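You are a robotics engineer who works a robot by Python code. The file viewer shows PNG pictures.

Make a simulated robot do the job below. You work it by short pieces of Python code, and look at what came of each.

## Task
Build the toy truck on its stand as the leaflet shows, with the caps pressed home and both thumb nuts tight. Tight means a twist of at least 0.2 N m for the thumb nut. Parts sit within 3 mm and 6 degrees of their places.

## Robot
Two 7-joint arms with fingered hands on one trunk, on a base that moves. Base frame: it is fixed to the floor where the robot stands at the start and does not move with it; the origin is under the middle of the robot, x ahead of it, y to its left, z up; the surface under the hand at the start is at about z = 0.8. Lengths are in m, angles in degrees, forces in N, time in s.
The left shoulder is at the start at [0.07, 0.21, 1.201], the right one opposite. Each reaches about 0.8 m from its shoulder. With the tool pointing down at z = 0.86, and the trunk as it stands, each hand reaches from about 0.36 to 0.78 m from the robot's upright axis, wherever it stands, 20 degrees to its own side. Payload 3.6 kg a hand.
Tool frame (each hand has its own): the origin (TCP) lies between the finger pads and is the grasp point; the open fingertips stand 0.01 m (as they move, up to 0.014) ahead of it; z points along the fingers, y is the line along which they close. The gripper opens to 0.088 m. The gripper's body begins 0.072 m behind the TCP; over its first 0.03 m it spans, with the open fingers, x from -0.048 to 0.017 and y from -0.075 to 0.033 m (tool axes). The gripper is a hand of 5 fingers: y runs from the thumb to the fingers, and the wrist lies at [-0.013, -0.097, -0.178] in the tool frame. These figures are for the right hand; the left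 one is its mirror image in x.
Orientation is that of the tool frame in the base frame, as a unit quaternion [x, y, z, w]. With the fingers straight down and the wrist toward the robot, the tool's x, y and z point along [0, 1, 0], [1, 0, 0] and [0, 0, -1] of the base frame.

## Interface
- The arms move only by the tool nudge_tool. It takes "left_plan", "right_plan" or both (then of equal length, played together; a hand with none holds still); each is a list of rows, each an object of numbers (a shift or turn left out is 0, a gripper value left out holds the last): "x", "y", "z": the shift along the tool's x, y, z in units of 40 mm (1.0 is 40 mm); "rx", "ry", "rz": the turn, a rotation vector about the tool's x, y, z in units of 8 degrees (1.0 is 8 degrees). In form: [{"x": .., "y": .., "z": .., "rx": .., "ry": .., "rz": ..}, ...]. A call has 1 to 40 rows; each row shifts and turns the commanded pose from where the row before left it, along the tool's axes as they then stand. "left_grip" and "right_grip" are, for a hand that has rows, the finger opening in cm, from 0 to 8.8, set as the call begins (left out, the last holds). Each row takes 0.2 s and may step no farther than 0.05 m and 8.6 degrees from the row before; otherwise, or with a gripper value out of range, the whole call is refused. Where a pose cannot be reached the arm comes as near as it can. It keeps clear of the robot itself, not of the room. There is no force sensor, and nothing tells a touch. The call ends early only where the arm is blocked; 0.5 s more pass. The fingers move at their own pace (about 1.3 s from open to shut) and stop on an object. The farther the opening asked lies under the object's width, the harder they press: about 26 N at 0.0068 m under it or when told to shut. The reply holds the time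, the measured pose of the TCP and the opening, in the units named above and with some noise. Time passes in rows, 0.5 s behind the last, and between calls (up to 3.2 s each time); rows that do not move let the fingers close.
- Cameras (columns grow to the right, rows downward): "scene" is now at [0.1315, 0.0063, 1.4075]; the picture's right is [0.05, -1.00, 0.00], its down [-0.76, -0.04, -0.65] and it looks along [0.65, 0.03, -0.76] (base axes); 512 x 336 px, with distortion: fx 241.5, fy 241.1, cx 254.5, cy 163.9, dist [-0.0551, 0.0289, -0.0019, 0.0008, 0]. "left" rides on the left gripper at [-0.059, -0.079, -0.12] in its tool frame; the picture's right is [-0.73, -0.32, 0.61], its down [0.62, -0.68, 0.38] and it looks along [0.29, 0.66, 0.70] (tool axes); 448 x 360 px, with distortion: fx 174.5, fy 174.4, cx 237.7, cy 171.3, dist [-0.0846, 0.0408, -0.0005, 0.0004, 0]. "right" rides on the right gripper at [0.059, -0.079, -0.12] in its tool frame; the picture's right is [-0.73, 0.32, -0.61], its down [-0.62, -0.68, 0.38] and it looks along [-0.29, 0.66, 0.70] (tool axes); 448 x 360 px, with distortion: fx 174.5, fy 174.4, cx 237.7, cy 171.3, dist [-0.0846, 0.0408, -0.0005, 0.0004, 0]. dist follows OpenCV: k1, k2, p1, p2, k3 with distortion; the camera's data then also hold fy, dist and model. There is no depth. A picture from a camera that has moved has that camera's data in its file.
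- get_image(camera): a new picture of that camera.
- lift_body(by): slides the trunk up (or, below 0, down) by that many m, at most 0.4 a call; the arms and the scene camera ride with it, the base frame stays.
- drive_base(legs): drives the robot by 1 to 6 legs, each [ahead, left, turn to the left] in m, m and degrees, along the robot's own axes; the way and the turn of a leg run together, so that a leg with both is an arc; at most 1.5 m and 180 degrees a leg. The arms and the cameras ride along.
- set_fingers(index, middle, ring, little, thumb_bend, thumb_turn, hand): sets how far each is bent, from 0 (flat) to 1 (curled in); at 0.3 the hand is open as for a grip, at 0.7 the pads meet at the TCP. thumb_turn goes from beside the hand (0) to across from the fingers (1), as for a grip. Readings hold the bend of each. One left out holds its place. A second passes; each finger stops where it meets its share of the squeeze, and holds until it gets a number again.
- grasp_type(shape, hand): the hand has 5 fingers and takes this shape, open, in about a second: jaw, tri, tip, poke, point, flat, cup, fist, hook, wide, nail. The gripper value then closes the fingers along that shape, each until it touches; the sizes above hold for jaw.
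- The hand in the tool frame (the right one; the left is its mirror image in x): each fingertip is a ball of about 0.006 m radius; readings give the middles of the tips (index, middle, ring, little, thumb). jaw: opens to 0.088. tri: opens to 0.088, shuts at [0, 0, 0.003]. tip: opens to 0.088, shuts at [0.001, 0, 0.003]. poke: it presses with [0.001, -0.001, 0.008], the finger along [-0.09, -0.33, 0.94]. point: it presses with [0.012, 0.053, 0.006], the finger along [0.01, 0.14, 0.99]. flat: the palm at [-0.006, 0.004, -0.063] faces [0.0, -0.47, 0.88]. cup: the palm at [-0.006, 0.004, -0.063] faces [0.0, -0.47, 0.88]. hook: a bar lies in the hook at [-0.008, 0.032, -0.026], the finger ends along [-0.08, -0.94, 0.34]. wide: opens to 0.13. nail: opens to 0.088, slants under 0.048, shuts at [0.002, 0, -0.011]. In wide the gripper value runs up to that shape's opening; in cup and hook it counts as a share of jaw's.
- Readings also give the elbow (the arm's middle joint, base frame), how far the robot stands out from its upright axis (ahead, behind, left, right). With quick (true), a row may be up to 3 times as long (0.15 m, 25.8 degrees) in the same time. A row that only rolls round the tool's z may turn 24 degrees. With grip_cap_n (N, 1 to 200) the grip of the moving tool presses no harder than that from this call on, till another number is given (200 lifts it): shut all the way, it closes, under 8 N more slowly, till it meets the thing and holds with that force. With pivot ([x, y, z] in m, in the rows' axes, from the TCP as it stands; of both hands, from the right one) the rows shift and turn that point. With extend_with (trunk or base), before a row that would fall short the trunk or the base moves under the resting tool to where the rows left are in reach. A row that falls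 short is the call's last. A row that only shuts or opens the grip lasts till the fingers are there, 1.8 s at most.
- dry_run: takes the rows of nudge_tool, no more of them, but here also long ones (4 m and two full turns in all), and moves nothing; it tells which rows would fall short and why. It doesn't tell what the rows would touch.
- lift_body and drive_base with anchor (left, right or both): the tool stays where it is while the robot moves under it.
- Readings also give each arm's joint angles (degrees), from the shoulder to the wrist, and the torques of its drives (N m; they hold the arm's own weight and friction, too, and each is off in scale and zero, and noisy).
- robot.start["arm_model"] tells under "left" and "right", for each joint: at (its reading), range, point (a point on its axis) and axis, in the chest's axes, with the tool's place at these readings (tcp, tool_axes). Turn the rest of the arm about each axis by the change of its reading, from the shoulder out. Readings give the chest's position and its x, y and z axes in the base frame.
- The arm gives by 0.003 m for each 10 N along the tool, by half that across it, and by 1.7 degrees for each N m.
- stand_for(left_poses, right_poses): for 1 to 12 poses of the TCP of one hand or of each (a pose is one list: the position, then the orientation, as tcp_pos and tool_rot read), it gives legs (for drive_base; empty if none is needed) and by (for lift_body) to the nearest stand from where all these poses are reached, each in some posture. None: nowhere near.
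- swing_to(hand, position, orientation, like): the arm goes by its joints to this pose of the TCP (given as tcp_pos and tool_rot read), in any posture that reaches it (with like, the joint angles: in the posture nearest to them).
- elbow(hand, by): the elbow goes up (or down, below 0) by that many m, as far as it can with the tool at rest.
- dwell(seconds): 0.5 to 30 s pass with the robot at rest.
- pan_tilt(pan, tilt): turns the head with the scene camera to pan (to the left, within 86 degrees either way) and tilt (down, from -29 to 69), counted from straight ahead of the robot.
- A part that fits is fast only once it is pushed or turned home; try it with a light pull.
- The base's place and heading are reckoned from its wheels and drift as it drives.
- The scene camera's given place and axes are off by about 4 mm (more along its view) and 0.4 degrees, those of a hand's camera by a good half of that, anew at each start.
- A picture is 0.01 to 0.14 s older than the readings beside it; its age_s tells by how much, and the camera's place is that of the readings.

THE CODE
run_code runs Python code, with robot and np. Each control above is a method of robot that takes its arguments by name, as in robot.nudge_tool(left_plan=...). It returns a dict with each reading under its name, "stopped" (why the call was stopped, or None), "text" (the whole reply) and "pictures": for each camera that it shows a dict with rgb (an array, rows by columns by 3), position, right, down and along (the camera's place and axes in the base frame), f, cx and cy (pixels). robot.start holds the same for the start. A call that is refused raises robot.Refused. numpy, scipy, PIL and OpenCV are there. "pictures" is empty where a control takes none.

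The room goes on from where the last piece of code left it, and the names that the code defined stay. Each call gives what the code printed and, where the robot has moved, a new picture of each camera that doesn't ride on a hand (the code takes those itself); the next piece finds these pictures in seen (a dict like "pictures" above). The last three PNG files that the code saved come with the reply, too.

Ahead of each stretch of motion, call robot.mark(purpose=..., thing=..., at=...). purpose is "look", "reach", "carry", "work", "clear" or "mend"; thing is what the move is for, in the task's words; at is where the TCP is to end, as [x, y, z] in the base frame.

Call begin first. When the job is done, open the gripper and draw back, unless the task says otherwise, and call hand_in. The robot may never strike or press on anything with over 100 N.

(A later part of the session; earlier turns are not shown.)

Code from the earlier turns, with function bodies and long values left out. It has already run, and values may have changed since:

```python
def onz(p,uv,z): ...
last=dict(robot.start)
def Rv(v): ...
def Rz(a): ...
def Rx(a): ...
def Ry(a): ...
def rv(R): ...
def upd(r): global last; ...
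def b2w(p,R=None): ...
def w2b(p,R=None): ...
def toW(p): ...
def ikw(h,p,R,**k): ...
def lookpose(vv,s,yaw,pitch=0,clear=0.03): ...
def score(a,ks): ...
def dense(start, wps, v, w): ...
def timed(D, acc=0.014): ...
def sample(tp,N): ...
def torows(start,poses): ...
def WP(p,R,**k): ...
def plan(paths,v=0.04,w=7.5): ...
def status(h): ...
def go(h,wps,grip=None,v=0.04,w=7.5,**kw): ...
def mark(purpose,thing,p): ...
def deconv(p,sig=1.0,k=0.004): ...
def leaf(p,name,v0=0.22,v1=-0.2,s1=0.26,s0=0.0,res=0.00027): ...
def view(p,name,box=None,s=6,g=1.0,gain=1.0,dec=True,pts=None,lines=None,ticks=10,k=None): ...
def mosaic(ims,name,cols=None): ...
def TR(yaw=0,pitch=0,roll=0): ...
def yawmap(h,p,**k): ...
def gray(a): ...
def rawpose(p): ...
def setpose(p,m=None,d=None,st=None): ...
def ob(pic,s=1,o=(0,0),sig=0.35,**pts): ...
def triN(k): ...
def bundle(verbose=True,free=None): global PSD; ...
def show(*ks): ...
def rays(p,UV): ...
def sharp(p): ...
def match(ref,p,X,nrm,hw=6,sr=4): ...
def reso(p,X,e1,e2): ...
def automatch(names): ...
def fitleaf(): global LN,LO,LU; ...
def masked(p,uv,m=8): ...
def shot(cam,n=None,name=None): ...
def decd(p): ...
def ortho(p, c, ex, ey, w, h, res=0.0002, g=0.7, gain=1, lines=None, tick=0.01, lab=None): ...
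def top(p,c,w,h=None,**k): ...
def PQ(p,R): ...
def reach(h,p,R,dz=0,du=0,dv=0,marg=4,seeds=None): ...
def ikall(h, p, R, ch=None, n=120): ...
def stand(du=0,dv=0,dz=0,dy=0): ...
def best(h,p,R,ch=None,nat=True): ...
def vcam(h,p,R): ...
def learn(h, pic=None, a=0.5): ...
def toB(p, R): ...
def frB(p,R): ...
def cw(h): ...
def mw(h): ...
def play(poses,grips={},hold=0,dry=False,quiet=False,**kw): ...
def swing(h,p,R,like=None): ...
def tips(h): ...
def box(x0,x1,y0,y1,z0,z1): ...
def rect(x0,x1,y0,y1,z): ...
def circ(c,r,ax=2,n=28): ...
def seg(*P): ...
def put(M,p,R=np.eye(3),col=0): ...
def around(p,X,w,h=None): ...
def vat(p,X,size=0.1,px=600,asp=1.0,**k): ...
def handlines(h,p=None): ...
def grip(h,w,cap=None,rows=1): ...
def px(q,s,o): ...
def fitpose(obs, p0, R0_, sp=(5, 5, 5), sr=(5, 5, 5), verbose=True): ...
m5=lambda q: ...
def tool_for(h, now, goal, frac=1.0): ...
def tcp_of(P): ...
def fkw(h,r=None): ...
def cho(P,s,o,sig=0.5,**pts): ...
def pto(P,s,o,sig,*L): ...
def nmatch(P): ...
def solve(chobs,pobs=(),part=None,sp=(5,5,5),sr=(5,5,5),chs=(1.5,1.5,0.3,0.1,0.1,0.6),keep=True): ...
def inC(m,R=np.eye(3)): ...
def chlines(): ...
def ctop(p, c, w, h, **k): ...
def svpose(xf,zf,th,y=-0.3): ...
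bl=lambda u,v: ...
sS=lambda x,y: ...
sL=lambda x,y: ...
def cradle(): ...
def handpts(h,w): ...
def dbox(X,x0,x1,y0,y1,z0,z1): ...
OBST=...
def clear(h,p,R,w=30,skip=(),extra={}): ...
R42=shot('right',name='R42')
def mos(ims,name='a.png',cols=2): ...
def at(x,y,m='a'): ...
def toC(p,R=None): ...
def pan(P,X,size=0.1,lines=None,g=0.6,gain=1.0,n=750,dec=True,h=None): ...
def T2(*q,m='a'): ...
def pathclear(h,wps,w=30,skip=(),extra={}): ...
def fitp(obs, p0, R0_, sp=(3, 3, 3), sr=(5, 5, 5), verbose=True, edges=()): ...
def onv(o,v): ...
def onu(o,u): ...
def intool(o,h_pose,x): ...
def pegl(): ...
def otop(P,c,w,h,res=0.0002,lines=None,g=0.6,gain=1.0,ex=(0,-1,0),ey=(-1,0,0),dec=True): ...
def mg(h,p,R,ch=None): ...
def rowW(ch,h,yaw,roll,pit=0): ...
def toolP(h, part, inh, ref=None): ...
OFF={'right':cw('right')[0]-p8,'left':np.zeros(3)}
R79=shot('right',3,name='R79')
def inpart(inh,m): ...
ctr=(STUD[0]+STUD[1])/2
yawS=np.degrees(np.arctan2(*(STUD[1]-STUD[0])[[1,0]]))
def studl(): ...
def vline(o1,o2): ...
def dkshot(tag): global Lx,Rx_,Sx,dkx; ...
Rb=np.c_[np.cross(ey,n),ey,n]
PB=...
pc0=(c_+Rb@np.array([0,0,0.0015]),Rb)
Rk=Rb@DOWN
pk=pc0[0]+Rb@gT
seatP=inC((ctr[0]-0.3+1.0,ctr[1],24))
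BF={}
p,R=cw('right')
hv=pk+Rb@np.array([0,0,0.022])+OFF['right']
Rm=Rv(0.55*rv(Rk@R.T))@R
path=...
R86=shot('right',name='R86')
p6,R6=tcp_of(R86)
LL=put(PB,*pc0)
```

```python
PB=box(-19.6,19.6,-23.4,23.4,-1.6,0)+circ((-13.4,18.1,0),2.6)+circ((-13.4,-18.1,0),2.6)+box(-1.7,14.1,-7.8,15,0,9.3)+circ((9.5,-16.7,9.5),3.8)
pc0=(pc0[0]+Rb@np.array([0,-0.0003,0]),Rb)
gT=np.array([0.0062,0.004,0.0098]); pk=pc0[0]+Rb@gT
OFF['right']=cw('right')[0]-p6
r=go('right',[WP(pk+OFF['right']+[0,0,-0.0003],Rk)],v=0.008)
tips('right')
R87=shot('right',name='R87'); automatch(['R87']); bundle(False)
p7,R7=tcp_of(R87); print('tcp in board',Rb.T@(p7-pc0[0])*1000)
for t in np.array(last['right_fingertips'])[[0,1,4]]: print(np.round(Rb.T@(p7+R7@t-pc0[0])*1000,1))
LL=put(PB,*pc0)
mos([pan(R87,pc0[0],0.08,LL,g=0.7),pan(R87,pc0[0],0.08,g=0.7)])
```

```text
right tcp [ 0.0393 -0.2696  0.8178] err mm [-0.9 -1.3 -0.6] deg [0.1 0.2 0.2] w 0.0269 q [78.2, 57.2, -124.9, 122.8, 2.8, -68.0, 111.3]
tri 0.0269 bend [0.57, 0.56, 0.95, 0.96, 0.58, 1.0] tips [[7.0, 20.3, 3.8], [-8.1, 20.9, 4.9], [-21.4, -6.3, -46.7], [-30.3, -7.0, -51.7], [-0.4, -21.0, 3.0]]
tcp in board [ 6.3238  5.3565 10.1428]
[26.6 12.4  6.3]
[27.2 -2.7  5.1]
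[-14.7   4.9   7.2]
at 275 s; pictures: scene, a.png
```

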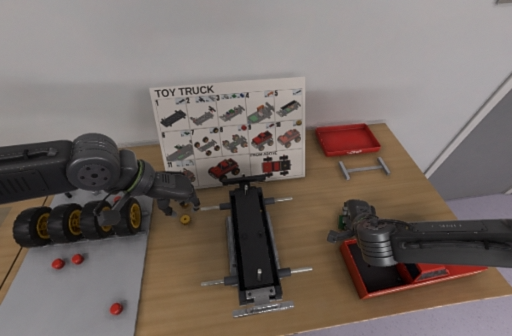

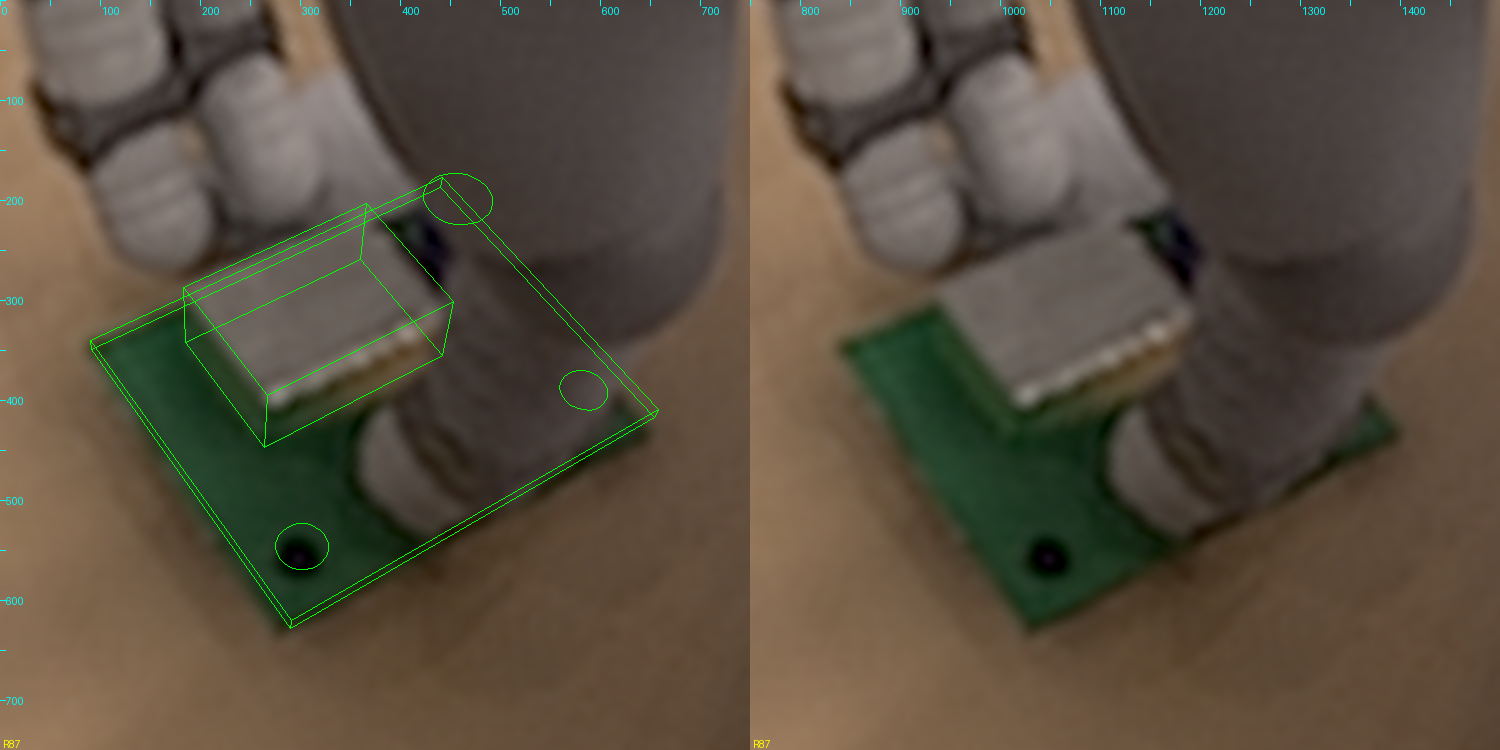

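```python
p,R=cw('right')
r=go('right',[WP(p+Rb@np.array([-0.0005,-0.0008,-0.0015]),R)],v=0.003)
R88=shot('right',3,name='R88')
r=grip('right',0,6)
R89=shot('right',name='R89'); automatch(['R88','R89']); bundle(False)
p9,R9_=tcp_of(R89); print('tcp in board',Rb.T@(p9-pc0[0])*1000)
for t in np.array(last['right_fingertips'])[[0,1,4]]: print(np.round(Rb.T@(p9+R9_@t-pc0[0])*1000,1))
mos([pan(R88,pc0[0],0.08,LL,g=0.7),pan(R89,pc0[0],0.08,LL,g=0.7)])
```

```text
right tcp [ 0.0387 -0.2727  0.8187] err mm [-1.  -3.7  1.8] deg [0.1 0.2 0.2] w 0.0271 q [78.1, 57.3, -124.9, 122.7, 2.7, -67.8, 111.3]
right tcp [ 0.0388 -0.2727  0.8186] err mm [-0.9 -3.6  1.7] deg [0.2 0.3 0.2] w 0.0174 q [78.1, 57.2, -124.8, 122.7, 2.8, -67.8, 111.3]
tri 0.0174 bend [0.62, 0.63, 0.98, 0.99, 0.61, 1.0] tips [[7.0, 14.4, 2.7], [-7.1, 13.7, 3.0], [-21.2, -6.3, -50.6], [-30.5, -6.7, -55.7], [0.6, -17.5, 2.9]]
tcp in board [6.2036 4.1345 9.9945]
[20.6 11.2  7.2]
[19.9 -2.9  6.9]
[-11.3   4.7   7.2]
at 277 s; pictures: scene, a.png
```

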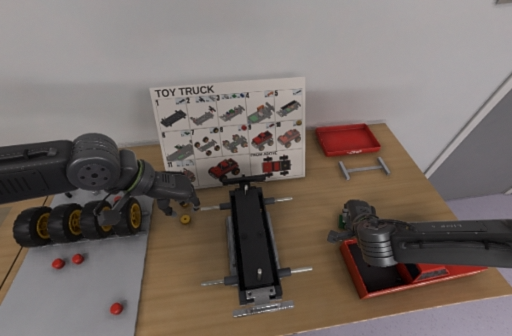

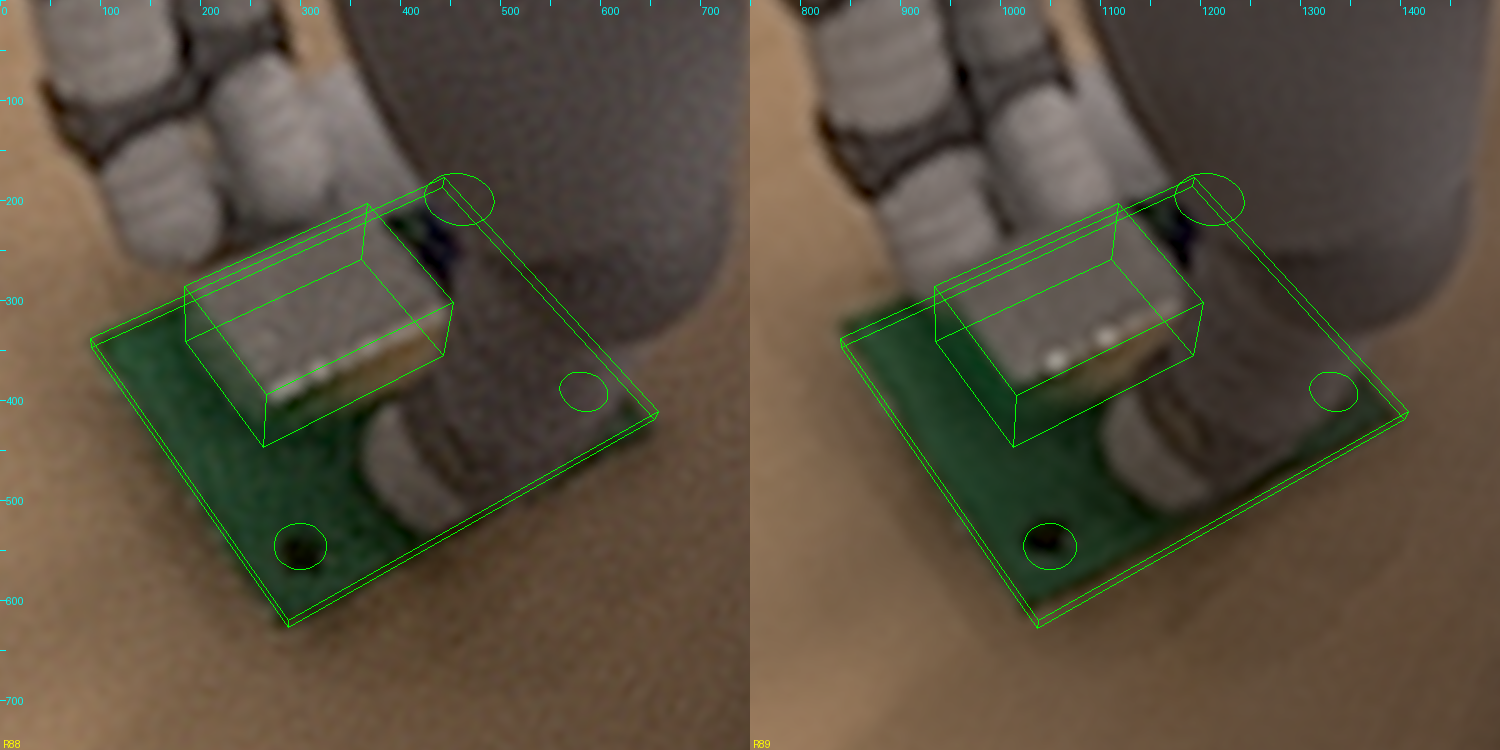

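```python
p,R=cw('right')
r=go('right',[WP(p+Rb@np.array([0,0,0.0006]),R)],v=0.003,grip=0,grip_cap_n=11,hold=2)
tips('right')
R90=shot('right',name='R90'); automatch(['R90']); bundle(False)
p0_,R0_=tcp_of(R90); print('tcp in board',Rb.T@(p0_-pc0[0])*1000)
for t in np.array(last['right_fingertips'])[[0,1,4]]: print(np.round(Rb.T@(p0_+R0_@t-pc0[0])*1000,1))
mos([pan(R90,pc0[0],0.08,LL,g=0.7),pan(R90,pc0[0],0.08,g=0.7)])
```

```text
right tcp [ 0.0389 -0.2727  0.8185] err mm [-0.7 -3.8  1.1] deg [0.2 0.3 0.2] w 0.0169 q [78.1, 57.3, -124.8, 122.7, 2.7, -67.8, 111.3]
tri 0.0169 bend [0.63, 0.63, 1.0, 1.0, 0.61, 1.0] tips [[7.0, 14.4, 2.7], [-7.9, 14.1, 3.1], [-19.9, -4.5, -54.3], [-29.9, -5.9, -57.5], [0.6, -17.5, 2.9]]
tcp in board [6.1916 4.4748 9.8529]
[20.5 11.5  7.1]
[20.3 -3.4  6.6]
[-11.3   5.    7.1]
at 278 s; pictures: scene, a.png
```

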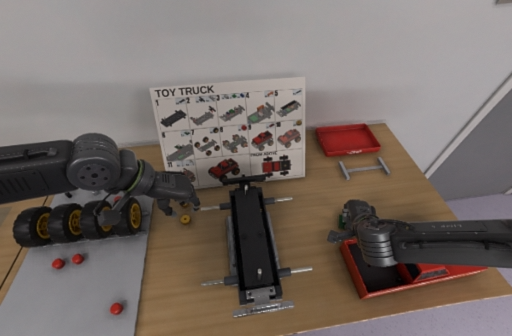

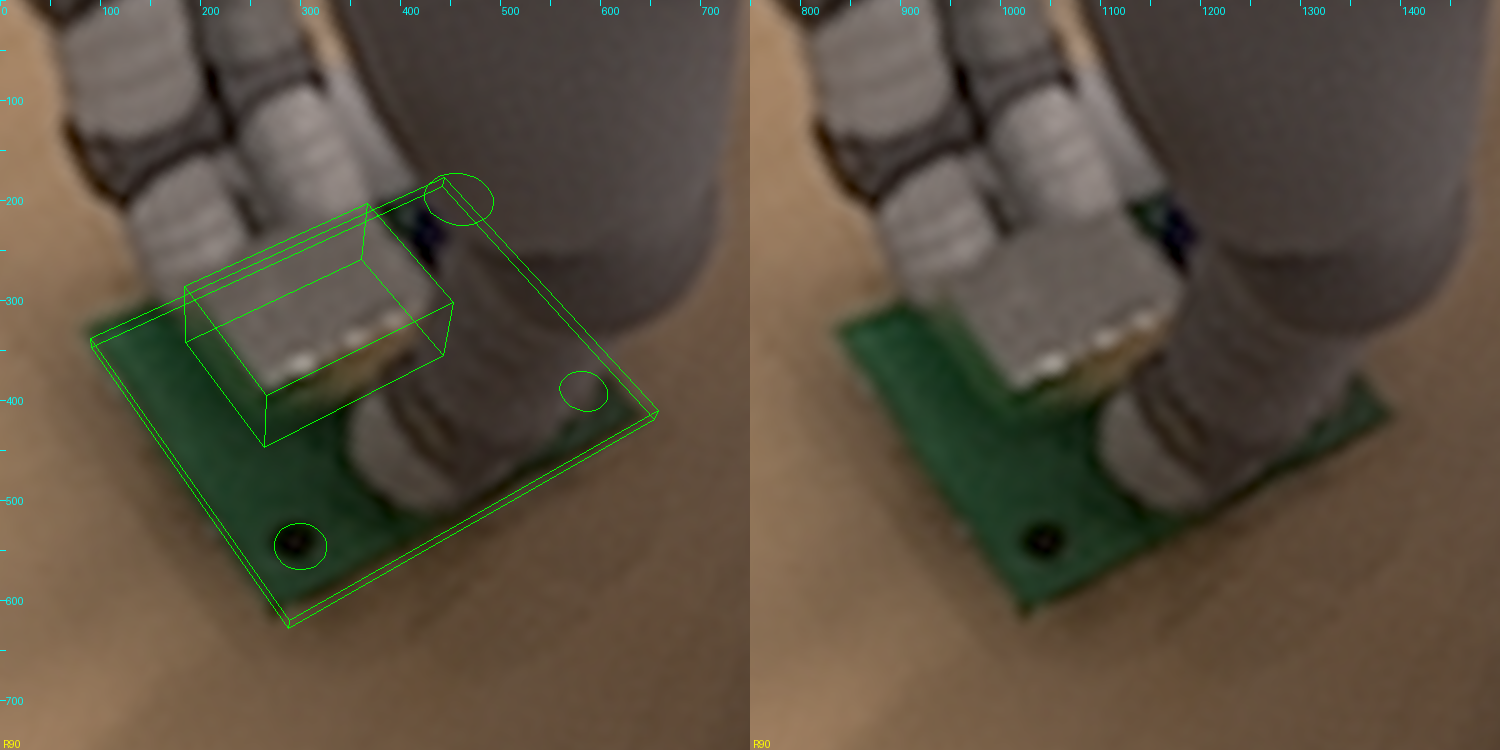

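```python
p,R=cw('right')
r=go('right',[WP(p+Rb@np.array([0.0008,0,0.0017]),R)],v=0.001,grip=0,grip_cap_n=7,hold=2)
tips('right')
R91=shot('right',name='R91'); automatch(['R91']); bundle(False)
p1_,R1_=tcp_of(R91); print('tcp in board',Rb.T@(p1_-pc0[0])*1000)
for t in np.array(last['right_fingertips'])[[0,1,4]]: print(np.round(Rb.T@(p1_+R1_@t-pc0[0])*1000,1))
mos([pan(R91,pc0[0],0.08,LL,g=0.7),pan(R91,pc0[0],0.08,g=0.7)])
```

```text
right tcp [ 0.039  -0.273   0.8183] err mm [-1. -4. -1.] deg [0.2 0.3 0.3] w 0.0157 q [78.2, 57.3, -124.8, 122.7, 2.8, -67.8, 111.1]
tri 0.0157 bend [0.63, 0.63, 1.0, 1.0, 0.61, 1.0] tips [[7.9, 13.2, 3.7], [-7.2, 13.8, 4.1], [-20.6, -4.1, -54.5], [-30.9, -4.9, -59.1], [0.6, -17.5, 2.9]]
tcp in board [ 7.1086  3.5412 10.6259]
[20.2 11.5  6.9]
[20.9 -3.6  6.4]
[-10.4   4.    7.8]
at 279 s; pictures: scene, a.png
```

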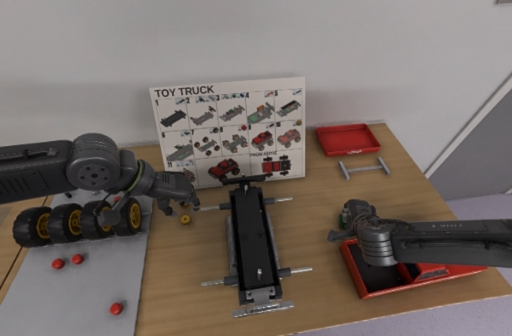

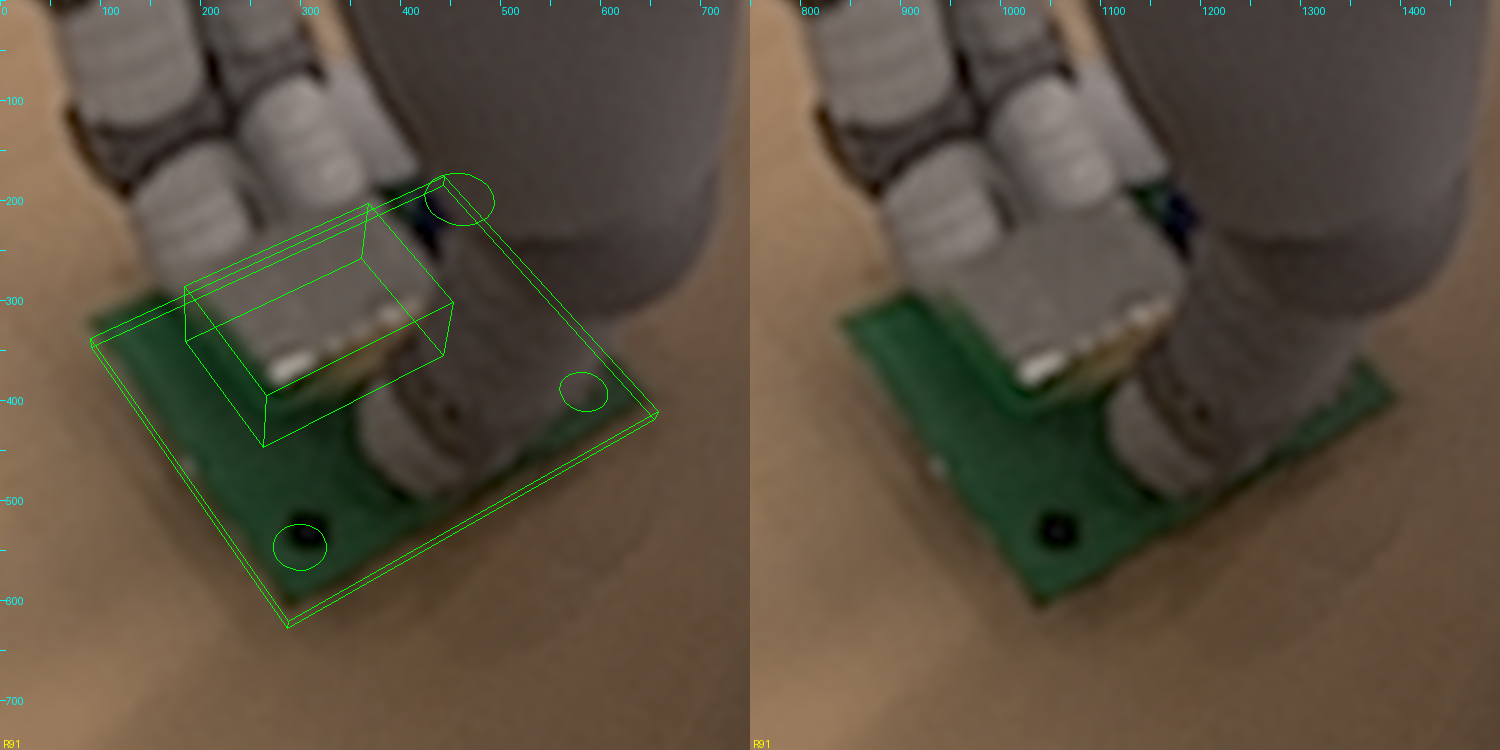

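```python
p,R=cw('right')
mark('carry','circuit board',seatP[0]+gT)
r=go('right',[WP(p+Rb@np.array([0,0,0.008]),R)],v=0.002,hold=1)
tips('right')
R92=shot('right',name='R92'); automatch(['R92']); bundle(False)
p2_,R2_=tcp_of(R92)
g0=(pc0[0]+Rb@np.array([0.0015,-0.001,0.0005]),Rb); inh=(R1_.T@(g0[0]-p1_),R1_.T@g0[1]); pc1=(p2_+R2_@inh[0],R2_@inh[1])
mos([pan(R92,pc1[0],0.08,put(PB,*pc1),g=0.7),pan(R92,pc1[0],0.08,g=0.7)])
```

```text
right tcp [ 0.0383 -0.2712  0.8262] err mm [-0.3 -3.  -0.9] deg [0.3 0.2 0.3] w 0.0152 q [78.9, 57.9, -124.4, 124.2, 3.6, -68.6, 110.3]
tri 0.0152 bend [0.63, 0.63, 1.0, 1.0, 0.61, 1.0] tips [[7.2, 13.8, 4.3], [-7.2, 13.8, 4.1], [-20.6, -4.1, -54.5], [-30.9, -4.9, -59.1], [0.6, -17.5, 2.9]]
at 281 s; pictures: scene, a.png
```

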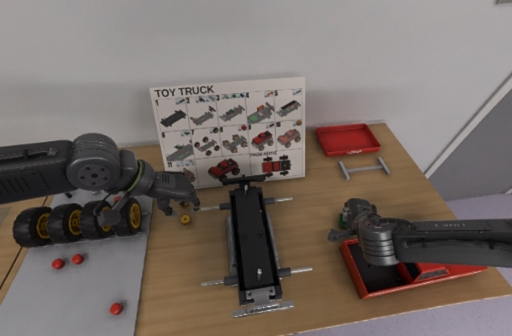

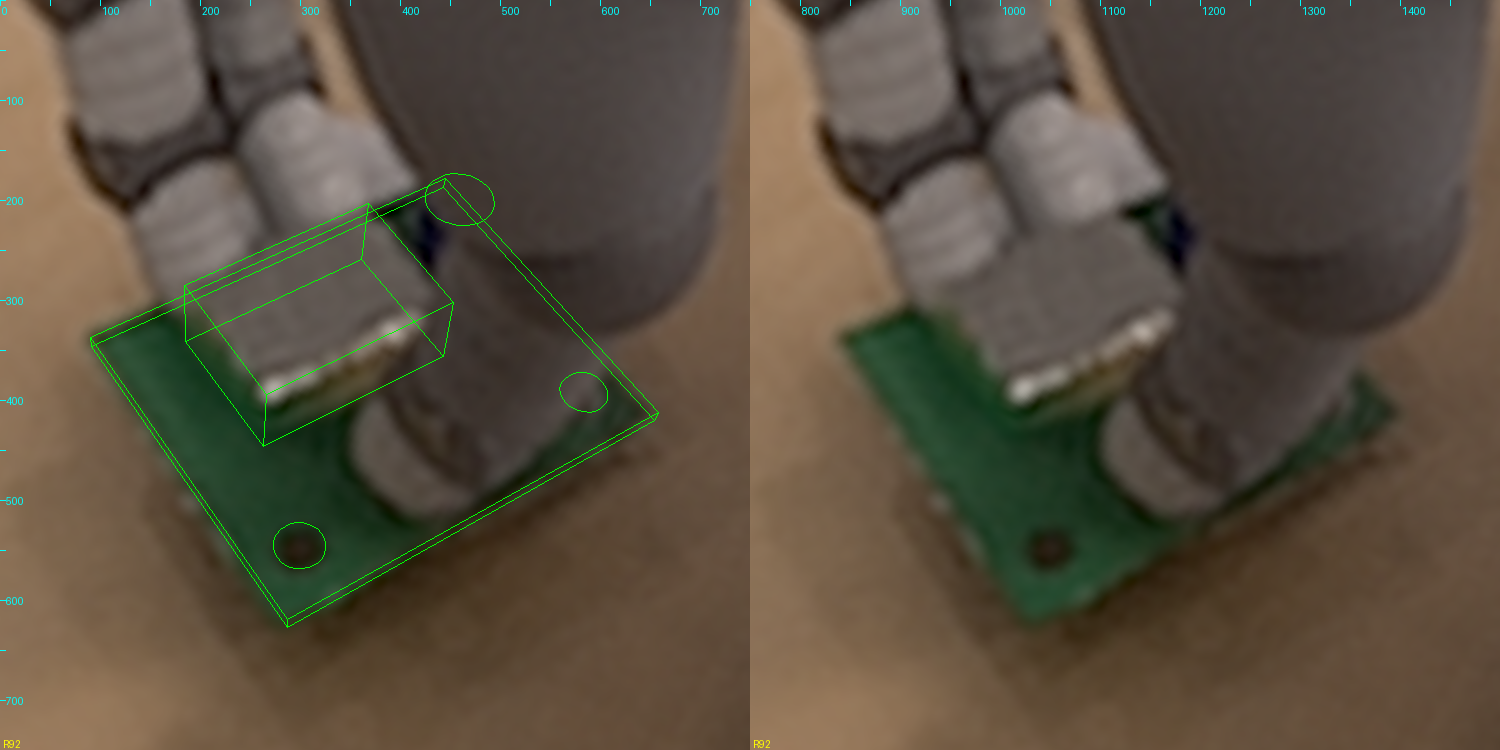

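```python
OFF['right']=cw('right')[0]-p2_
DPEG=[np.array([ctr[0]-0.3-12.4,ctr[1]+s*18.2,34.0]) for s in (1,-1)]
hov=inC((DPEG[0][0]+13.4,ctr[1],42),Rz(yawS))
p,R=cw('right')
pt,Rt=toolP('right',hov,inh)
path=[WP(p+[0,0.005,0.05],Rv(0.25*rv(Rt@R.T))@R),WP(np.array([0.028,-0.16,0.925]),Rv(0.7*rv(Rt@R.T))@R),WP(pt+[0,-0.015,0.015],Rt),WP(pt,Rt,v=0.01)]
print(pathclear('right',path,16,('table',)))
r=go('right',path,dry=True,v=0.03)
```

```text
[(17, 'body', 11), (34, 'body', 10), (48, 'body', 9), (61, 'body', 9), (72, 'axR', 0), (68, 'axR', 0), (64, 'stand', 0), (40, 'deck', 0), (33, 'deck', 9), (33, 'deck', 9), (31, 'deck', 9), (26, 'deck', 9), (20, 'deck', 9)]
14 rows: every row is in reach
at 281 s; pictures: scene
```

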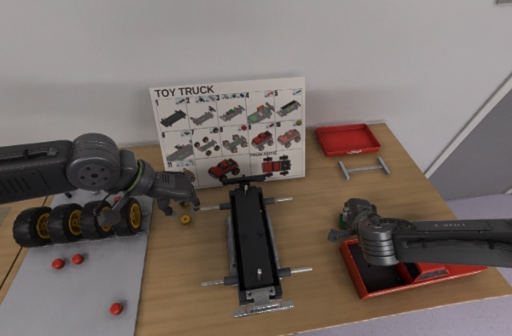

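```python
r=go('right',path,v=0.03)
tips('right')
def dpegl(): return sum([put(seg(q,q-[0,0,12])+circ(q,2.2),*inC((0,0,0)),col=1) for q in DPEG],[])
def shots(tag,n=5):
    o=[shot(c_,n,name=k+tag) for c_,k in (('left','L'),('scene','S'),('right','R'))]
    automatch([k+tag for k in 'LSR']); bundle(False); return o
L93,S93,R93=shots('93')
p3_,R3_=tcp_of(R93); pc2=(p3_+R3_@inh[0],R3_@inh[1]); print(toC(pc2[0]),rv(pc2[1]))
LL=put(PB,*pc2)+dpegl(); X=inC((-3,-1,36))[0]
mos([pan(L93,X,0.08,LL,g=0.55),pan(R93,X,0.08,LL,g=0.55),pan(S93,X,0.08,LL,g=0.55),pan(L93,X,0.08,g=0.55)])
```

```text
right tcp [ 0.0157 -0.0011  0.9224] err mm [-1.5 -3.2  0. ] deg [-0.1  0.   0.2] w 0.0001 q [103.7, 10.7, -122.9, 129.6, 43.7, -73.4, 121.3]
tri 0.0001 bend [0.7, 0.71, 0.99, 1.0, 0.7, 1.0] tips [[6.8, 1.7, 3.7], [-6.7, 1.9, 3.0], [-20.6, -5.1, -50.9], [-30.1, -6.0, -56.7], [0.0, -2.9, 2.7]]
[ 1.9896 -1.2621 42.7317] [-0.0485 -0.022   0.1107]
at 289 s; pictures: scene, a.png
```

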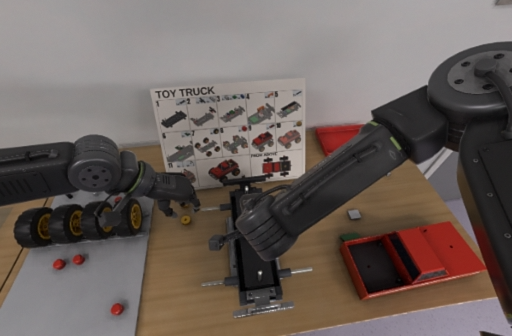

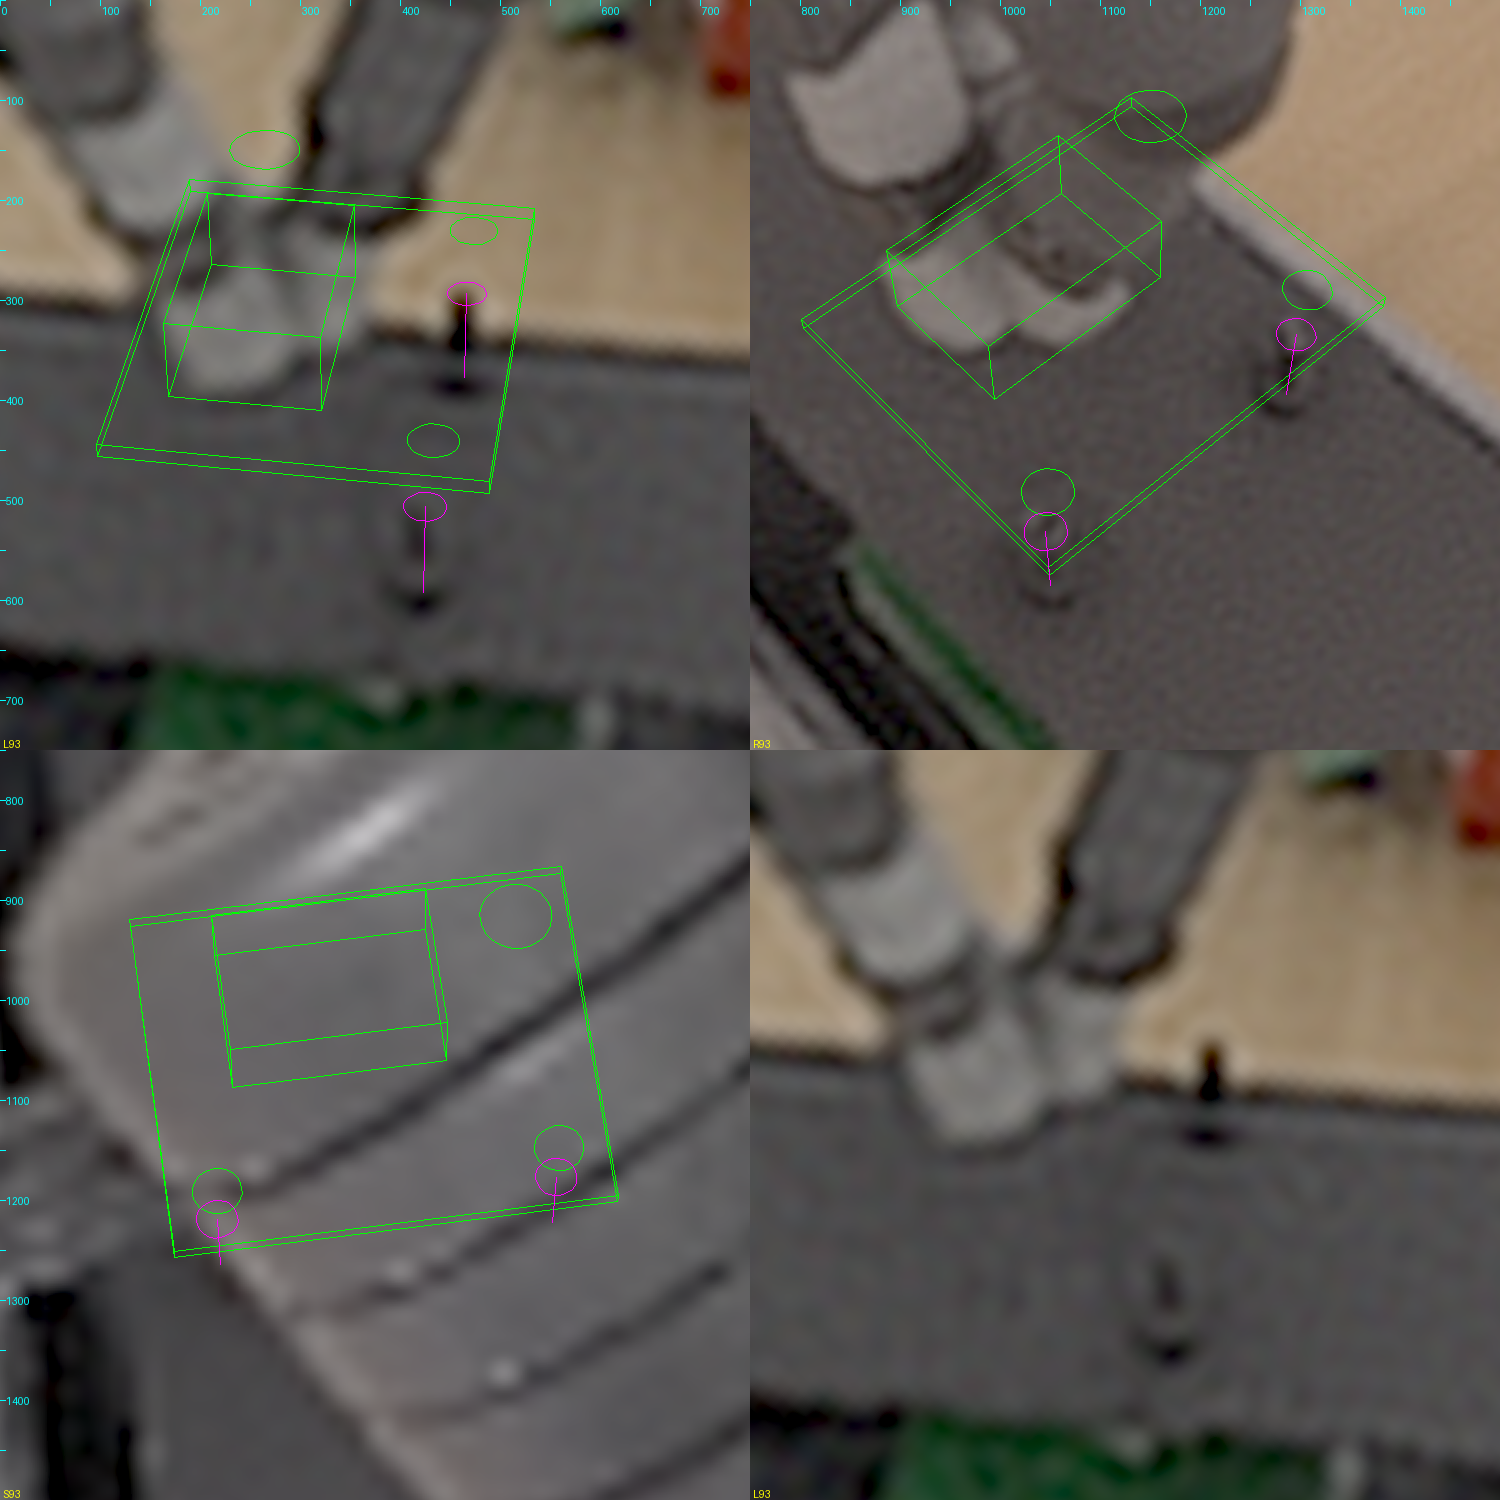

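```python
Xp=onz(S93,np.array([350,238.]),0.805); print(Xp)
mos([pan(S93,Xp,0.12,g=0.7),pan(L93,Xp,0.14,g=0.7),pan(R93,Xp,0.14,g=0.7),pan(S93,Xp,0.3,g=0.7)])
```

```text
[-0.0076 -0.2668  0.805 ]
at 289 s; pictures: a.png
```

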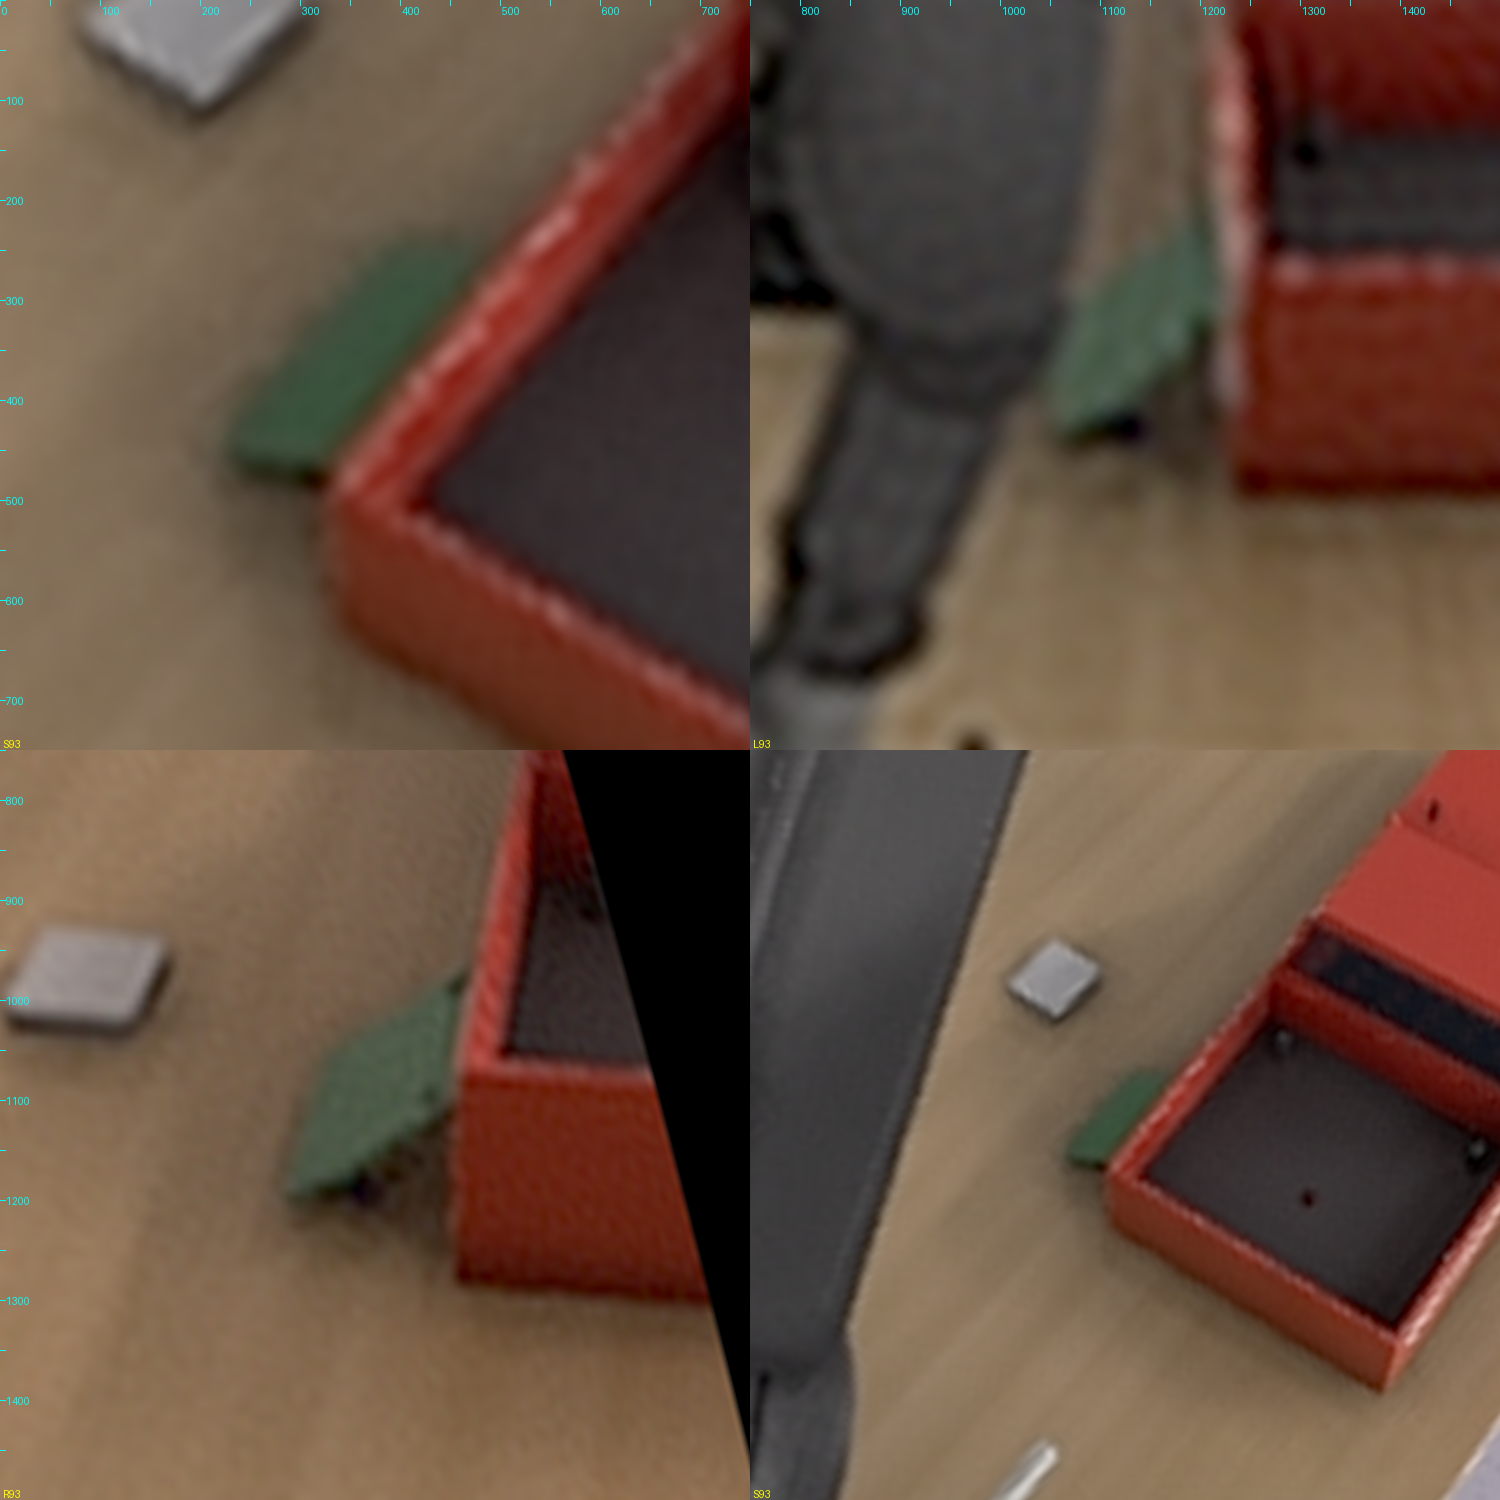

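```python
# board frame: x rear, y left, z component side; flipped about x and leaning
g0=(np.array([-0.005,-0.265,0.813]),Ry(33)@Rx(180))
pcU=fitp([((19.6,-23.4,-1),at(225,455),0.6),((19.6,23.4,-1),at(400,237),0.7),((19.6,-23.4,-1),at(1052,432),0.6),((-19.6,23.4,-1),at(1198,222),0.7),((19.6,-23.4,-1),at(288,1197),0.5),((19.6,23.4,-1),at(332,1055),0.7),((-19.6,23.4,-1),at(468,972),0.7),((-13.4,-18.1,-1.6),at(433,1095),0.6),((9.5,-16.7,6),at(365,1190),0.8),((9.5,-16.7,6),at(1130,427),0.8)],*g0,sp=(10,10,5),sr=(15,15,15))
print(pcU)
for m in ((19.6,-23.4,0),(19.6,23.4,0),(-19.6,-23.4,0),(-19.6,23.4,0),(14,-7.8,9.3),(14,15,9.3),(9.5,-16.7,9.5)): print(m,np.round((pcU[0]+pcU[1]@np.array(m)/1000)*1000,1))
LL=put(PB,*pcU)
mos([pan(S93,Xp,0.12,LL,g=0.7),pan(L93,Xp,0.14,LL,g=0.7),pan(R93,Xp,0.14,LL,g=0.7)],'b.png')
for yaw in (-30,0,30,90,120,150,180,210):
    print(yaw,mg('right',(0.03,-0.26,0.806),TR(yaw)),mg('right',(0.011,-0.005,0.90),TR(yaw)),'back:',mg('right',(0.03,-0.26,0.806),TR(yaw),stand(-0.09,0.02,0,10)),mg('right',(0.011,-0.005,0.90),TR(yaw),stand(-0.09,0.02,0,10)))
```

```text
d [-4.7 -4.9 -0.5  2.4  6.5  4. ] sd [0.5 1.6 1.3 1.4 1.6 1. ] res [ 1.6 -0.8 -0.8 -0.2  1.3  1.3  0.4 -1.3 -1.  -0.1 -1.8 -2.4  1.5  2.5  0.1 -0.2  1.3 -0.5 -0.7  0.4]
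(array([-0.0097, -0.2699,  0.8125]), array([[ 0.7687,  0.067 , -0.6361],
       [ 0.0813, -0.9967, -0.0067],
       [-0.6344, -0.0465, -0.7716]]))
(19.6, -23.4, 0) [   3.8 -245.   801.2]
(19.6, 23.4, 0) [   6.9 -291.6  799. ]
(-19.6, -23.4, 0) [ -26.4 -248.2  826. ]
(-19.6, 23.4, 0) [ -23.2 -294.8  823.9]
(14, -7.8, 9.3) [  -5.4 -261.1  796.8]
(14, 15, 9.3) [  -3.9 -283.8  795.8]
(9.5, -16.7, 9.5) [  -9.6 -252.6  799.9]
-30 14 11 back: 21 10
0 26 14 back: 38 17
30 34 15 back: 47 24
90 32 32 back: 24 39
120 18 32 back: 9 25
150 8 19 back: -1 11
180 4 9 back: 0 1
210 0 4 back: 7 -2
at 289 s; pictures: b.png
```

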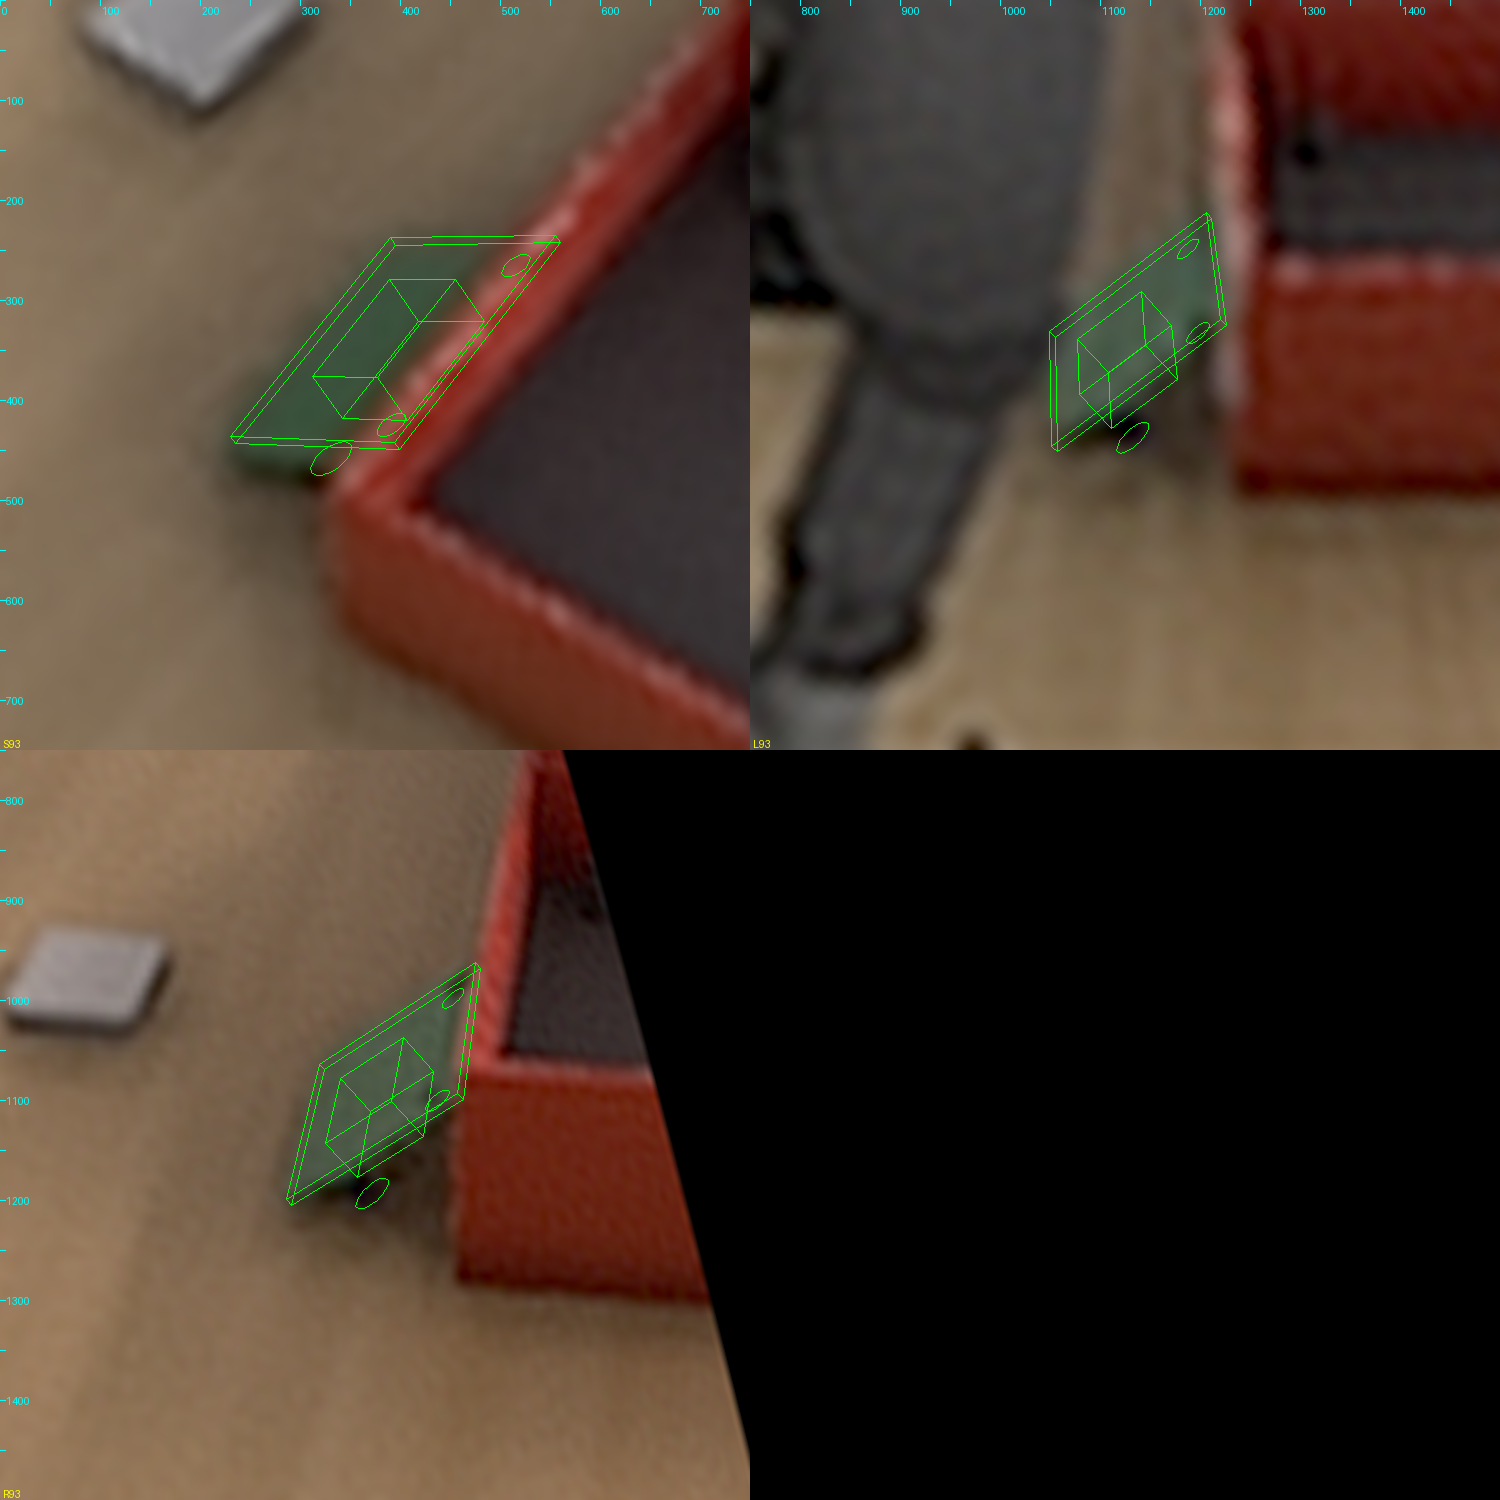

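```python
pcU=(np.array([-0.010,-0.265,0.8165]),Rz(4)@Ry(38)@Rx(180))
gm=np.array([-0.008,0,0.0007])
Rk=Rz(4)@Ry(18)@TR(90)
def tcp_for_tip(P_,R_): return P_-R_@np.array([0.0005,0,0.003])
pk=tcp_for_tip(pcU[0]+pcU[1]@gm,Rk)
OBST['body']=(-150,-26,-345,-228,800,848); OBST['hood']=(-150,-20,-535,-345,800,848)
print(pk,best('right',pk,Rk),clear('right',pk,Rk,58,('table',)),best('right',pk+[0.03,0,0.01],Rz(4)@Ry(50)@TR(90)))
hv=pk-0.04*Rk[:,2]+OFF['right']
p,R=cw('right')
path=[WP(p+[0.005,-0.05,0.015],TR(20)),WP(np.array([0.005,-0.22,0.905]),Ry(12)@TR(80)),WP(hv,Rk,v=0.025)]
print(pathclear('right',path,10,('table',)))
mark('mend','circuit board',pk)
r=go('right',path,grip=4.0)
r=robot.grasp_type(shape='tip',hand='right'); upd(r); tips('right')
R94=shot('right',name='R94'); S94=shot('scene',name='S94'); L94=shot('left',name='L94'); automatch(['R94','S94','L94']); bundle(False)
LL=put(PB,*pcU); X=pcU[0]
mos([pan(R94,X,0.09,LL,g=0.7),pan(R94,X,0.09,g=0.7),pan(L94,X,0.12,LL,g=0.7),pan(S94,X,0.12,LL,g=0.7)])
```

```text
[-0.0153 -0.2654  0.8236] (18, [87, 48, -126, 84, 138, -63, -91], [-0.16, -0.42, 1.17]) (-5, 'body', 0) (-23, [78, 13, -159, 30, 180, -104, -96], [-0.06, -0.28, 1.11])
[(23, 'deck', 9), (28, 'deck', 9), (32, 'deck', 0), (36, 'deck', 0), (44, 'deck', 0), (57, 'deck', 0), (65, 'stand', 0), (76, 'axR', 1), (80, 'axR', 3), (72, 'body', 9), (60, 'body', 9), (50, 'body', 9), (36, 'body', 0), (21, 'body', 0), (15, 'body', 0)]
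right tcp [-0.0029 -0.265   0.8628] err mm [-0.4 -3.1  0.2] deg [ 0.2 -0.1  0.5] w 0.0369 q [89.8, 51.5, -121.5, 87.0, 136.1, -68.5, -85.9]
tip 0.0793 bend [0.32, 0.91, 0.95, 0.96, 0.34, 0.98] tips [[0.4, 47.2, 2.9], [-6.6, -2.4, -37.0], [-20.2, -5.6, -46.6], [-30.0, -7.1, -51.8], [0.0, -50.7, 0.8]]
at 312 s; pictures: scene, a.png
```

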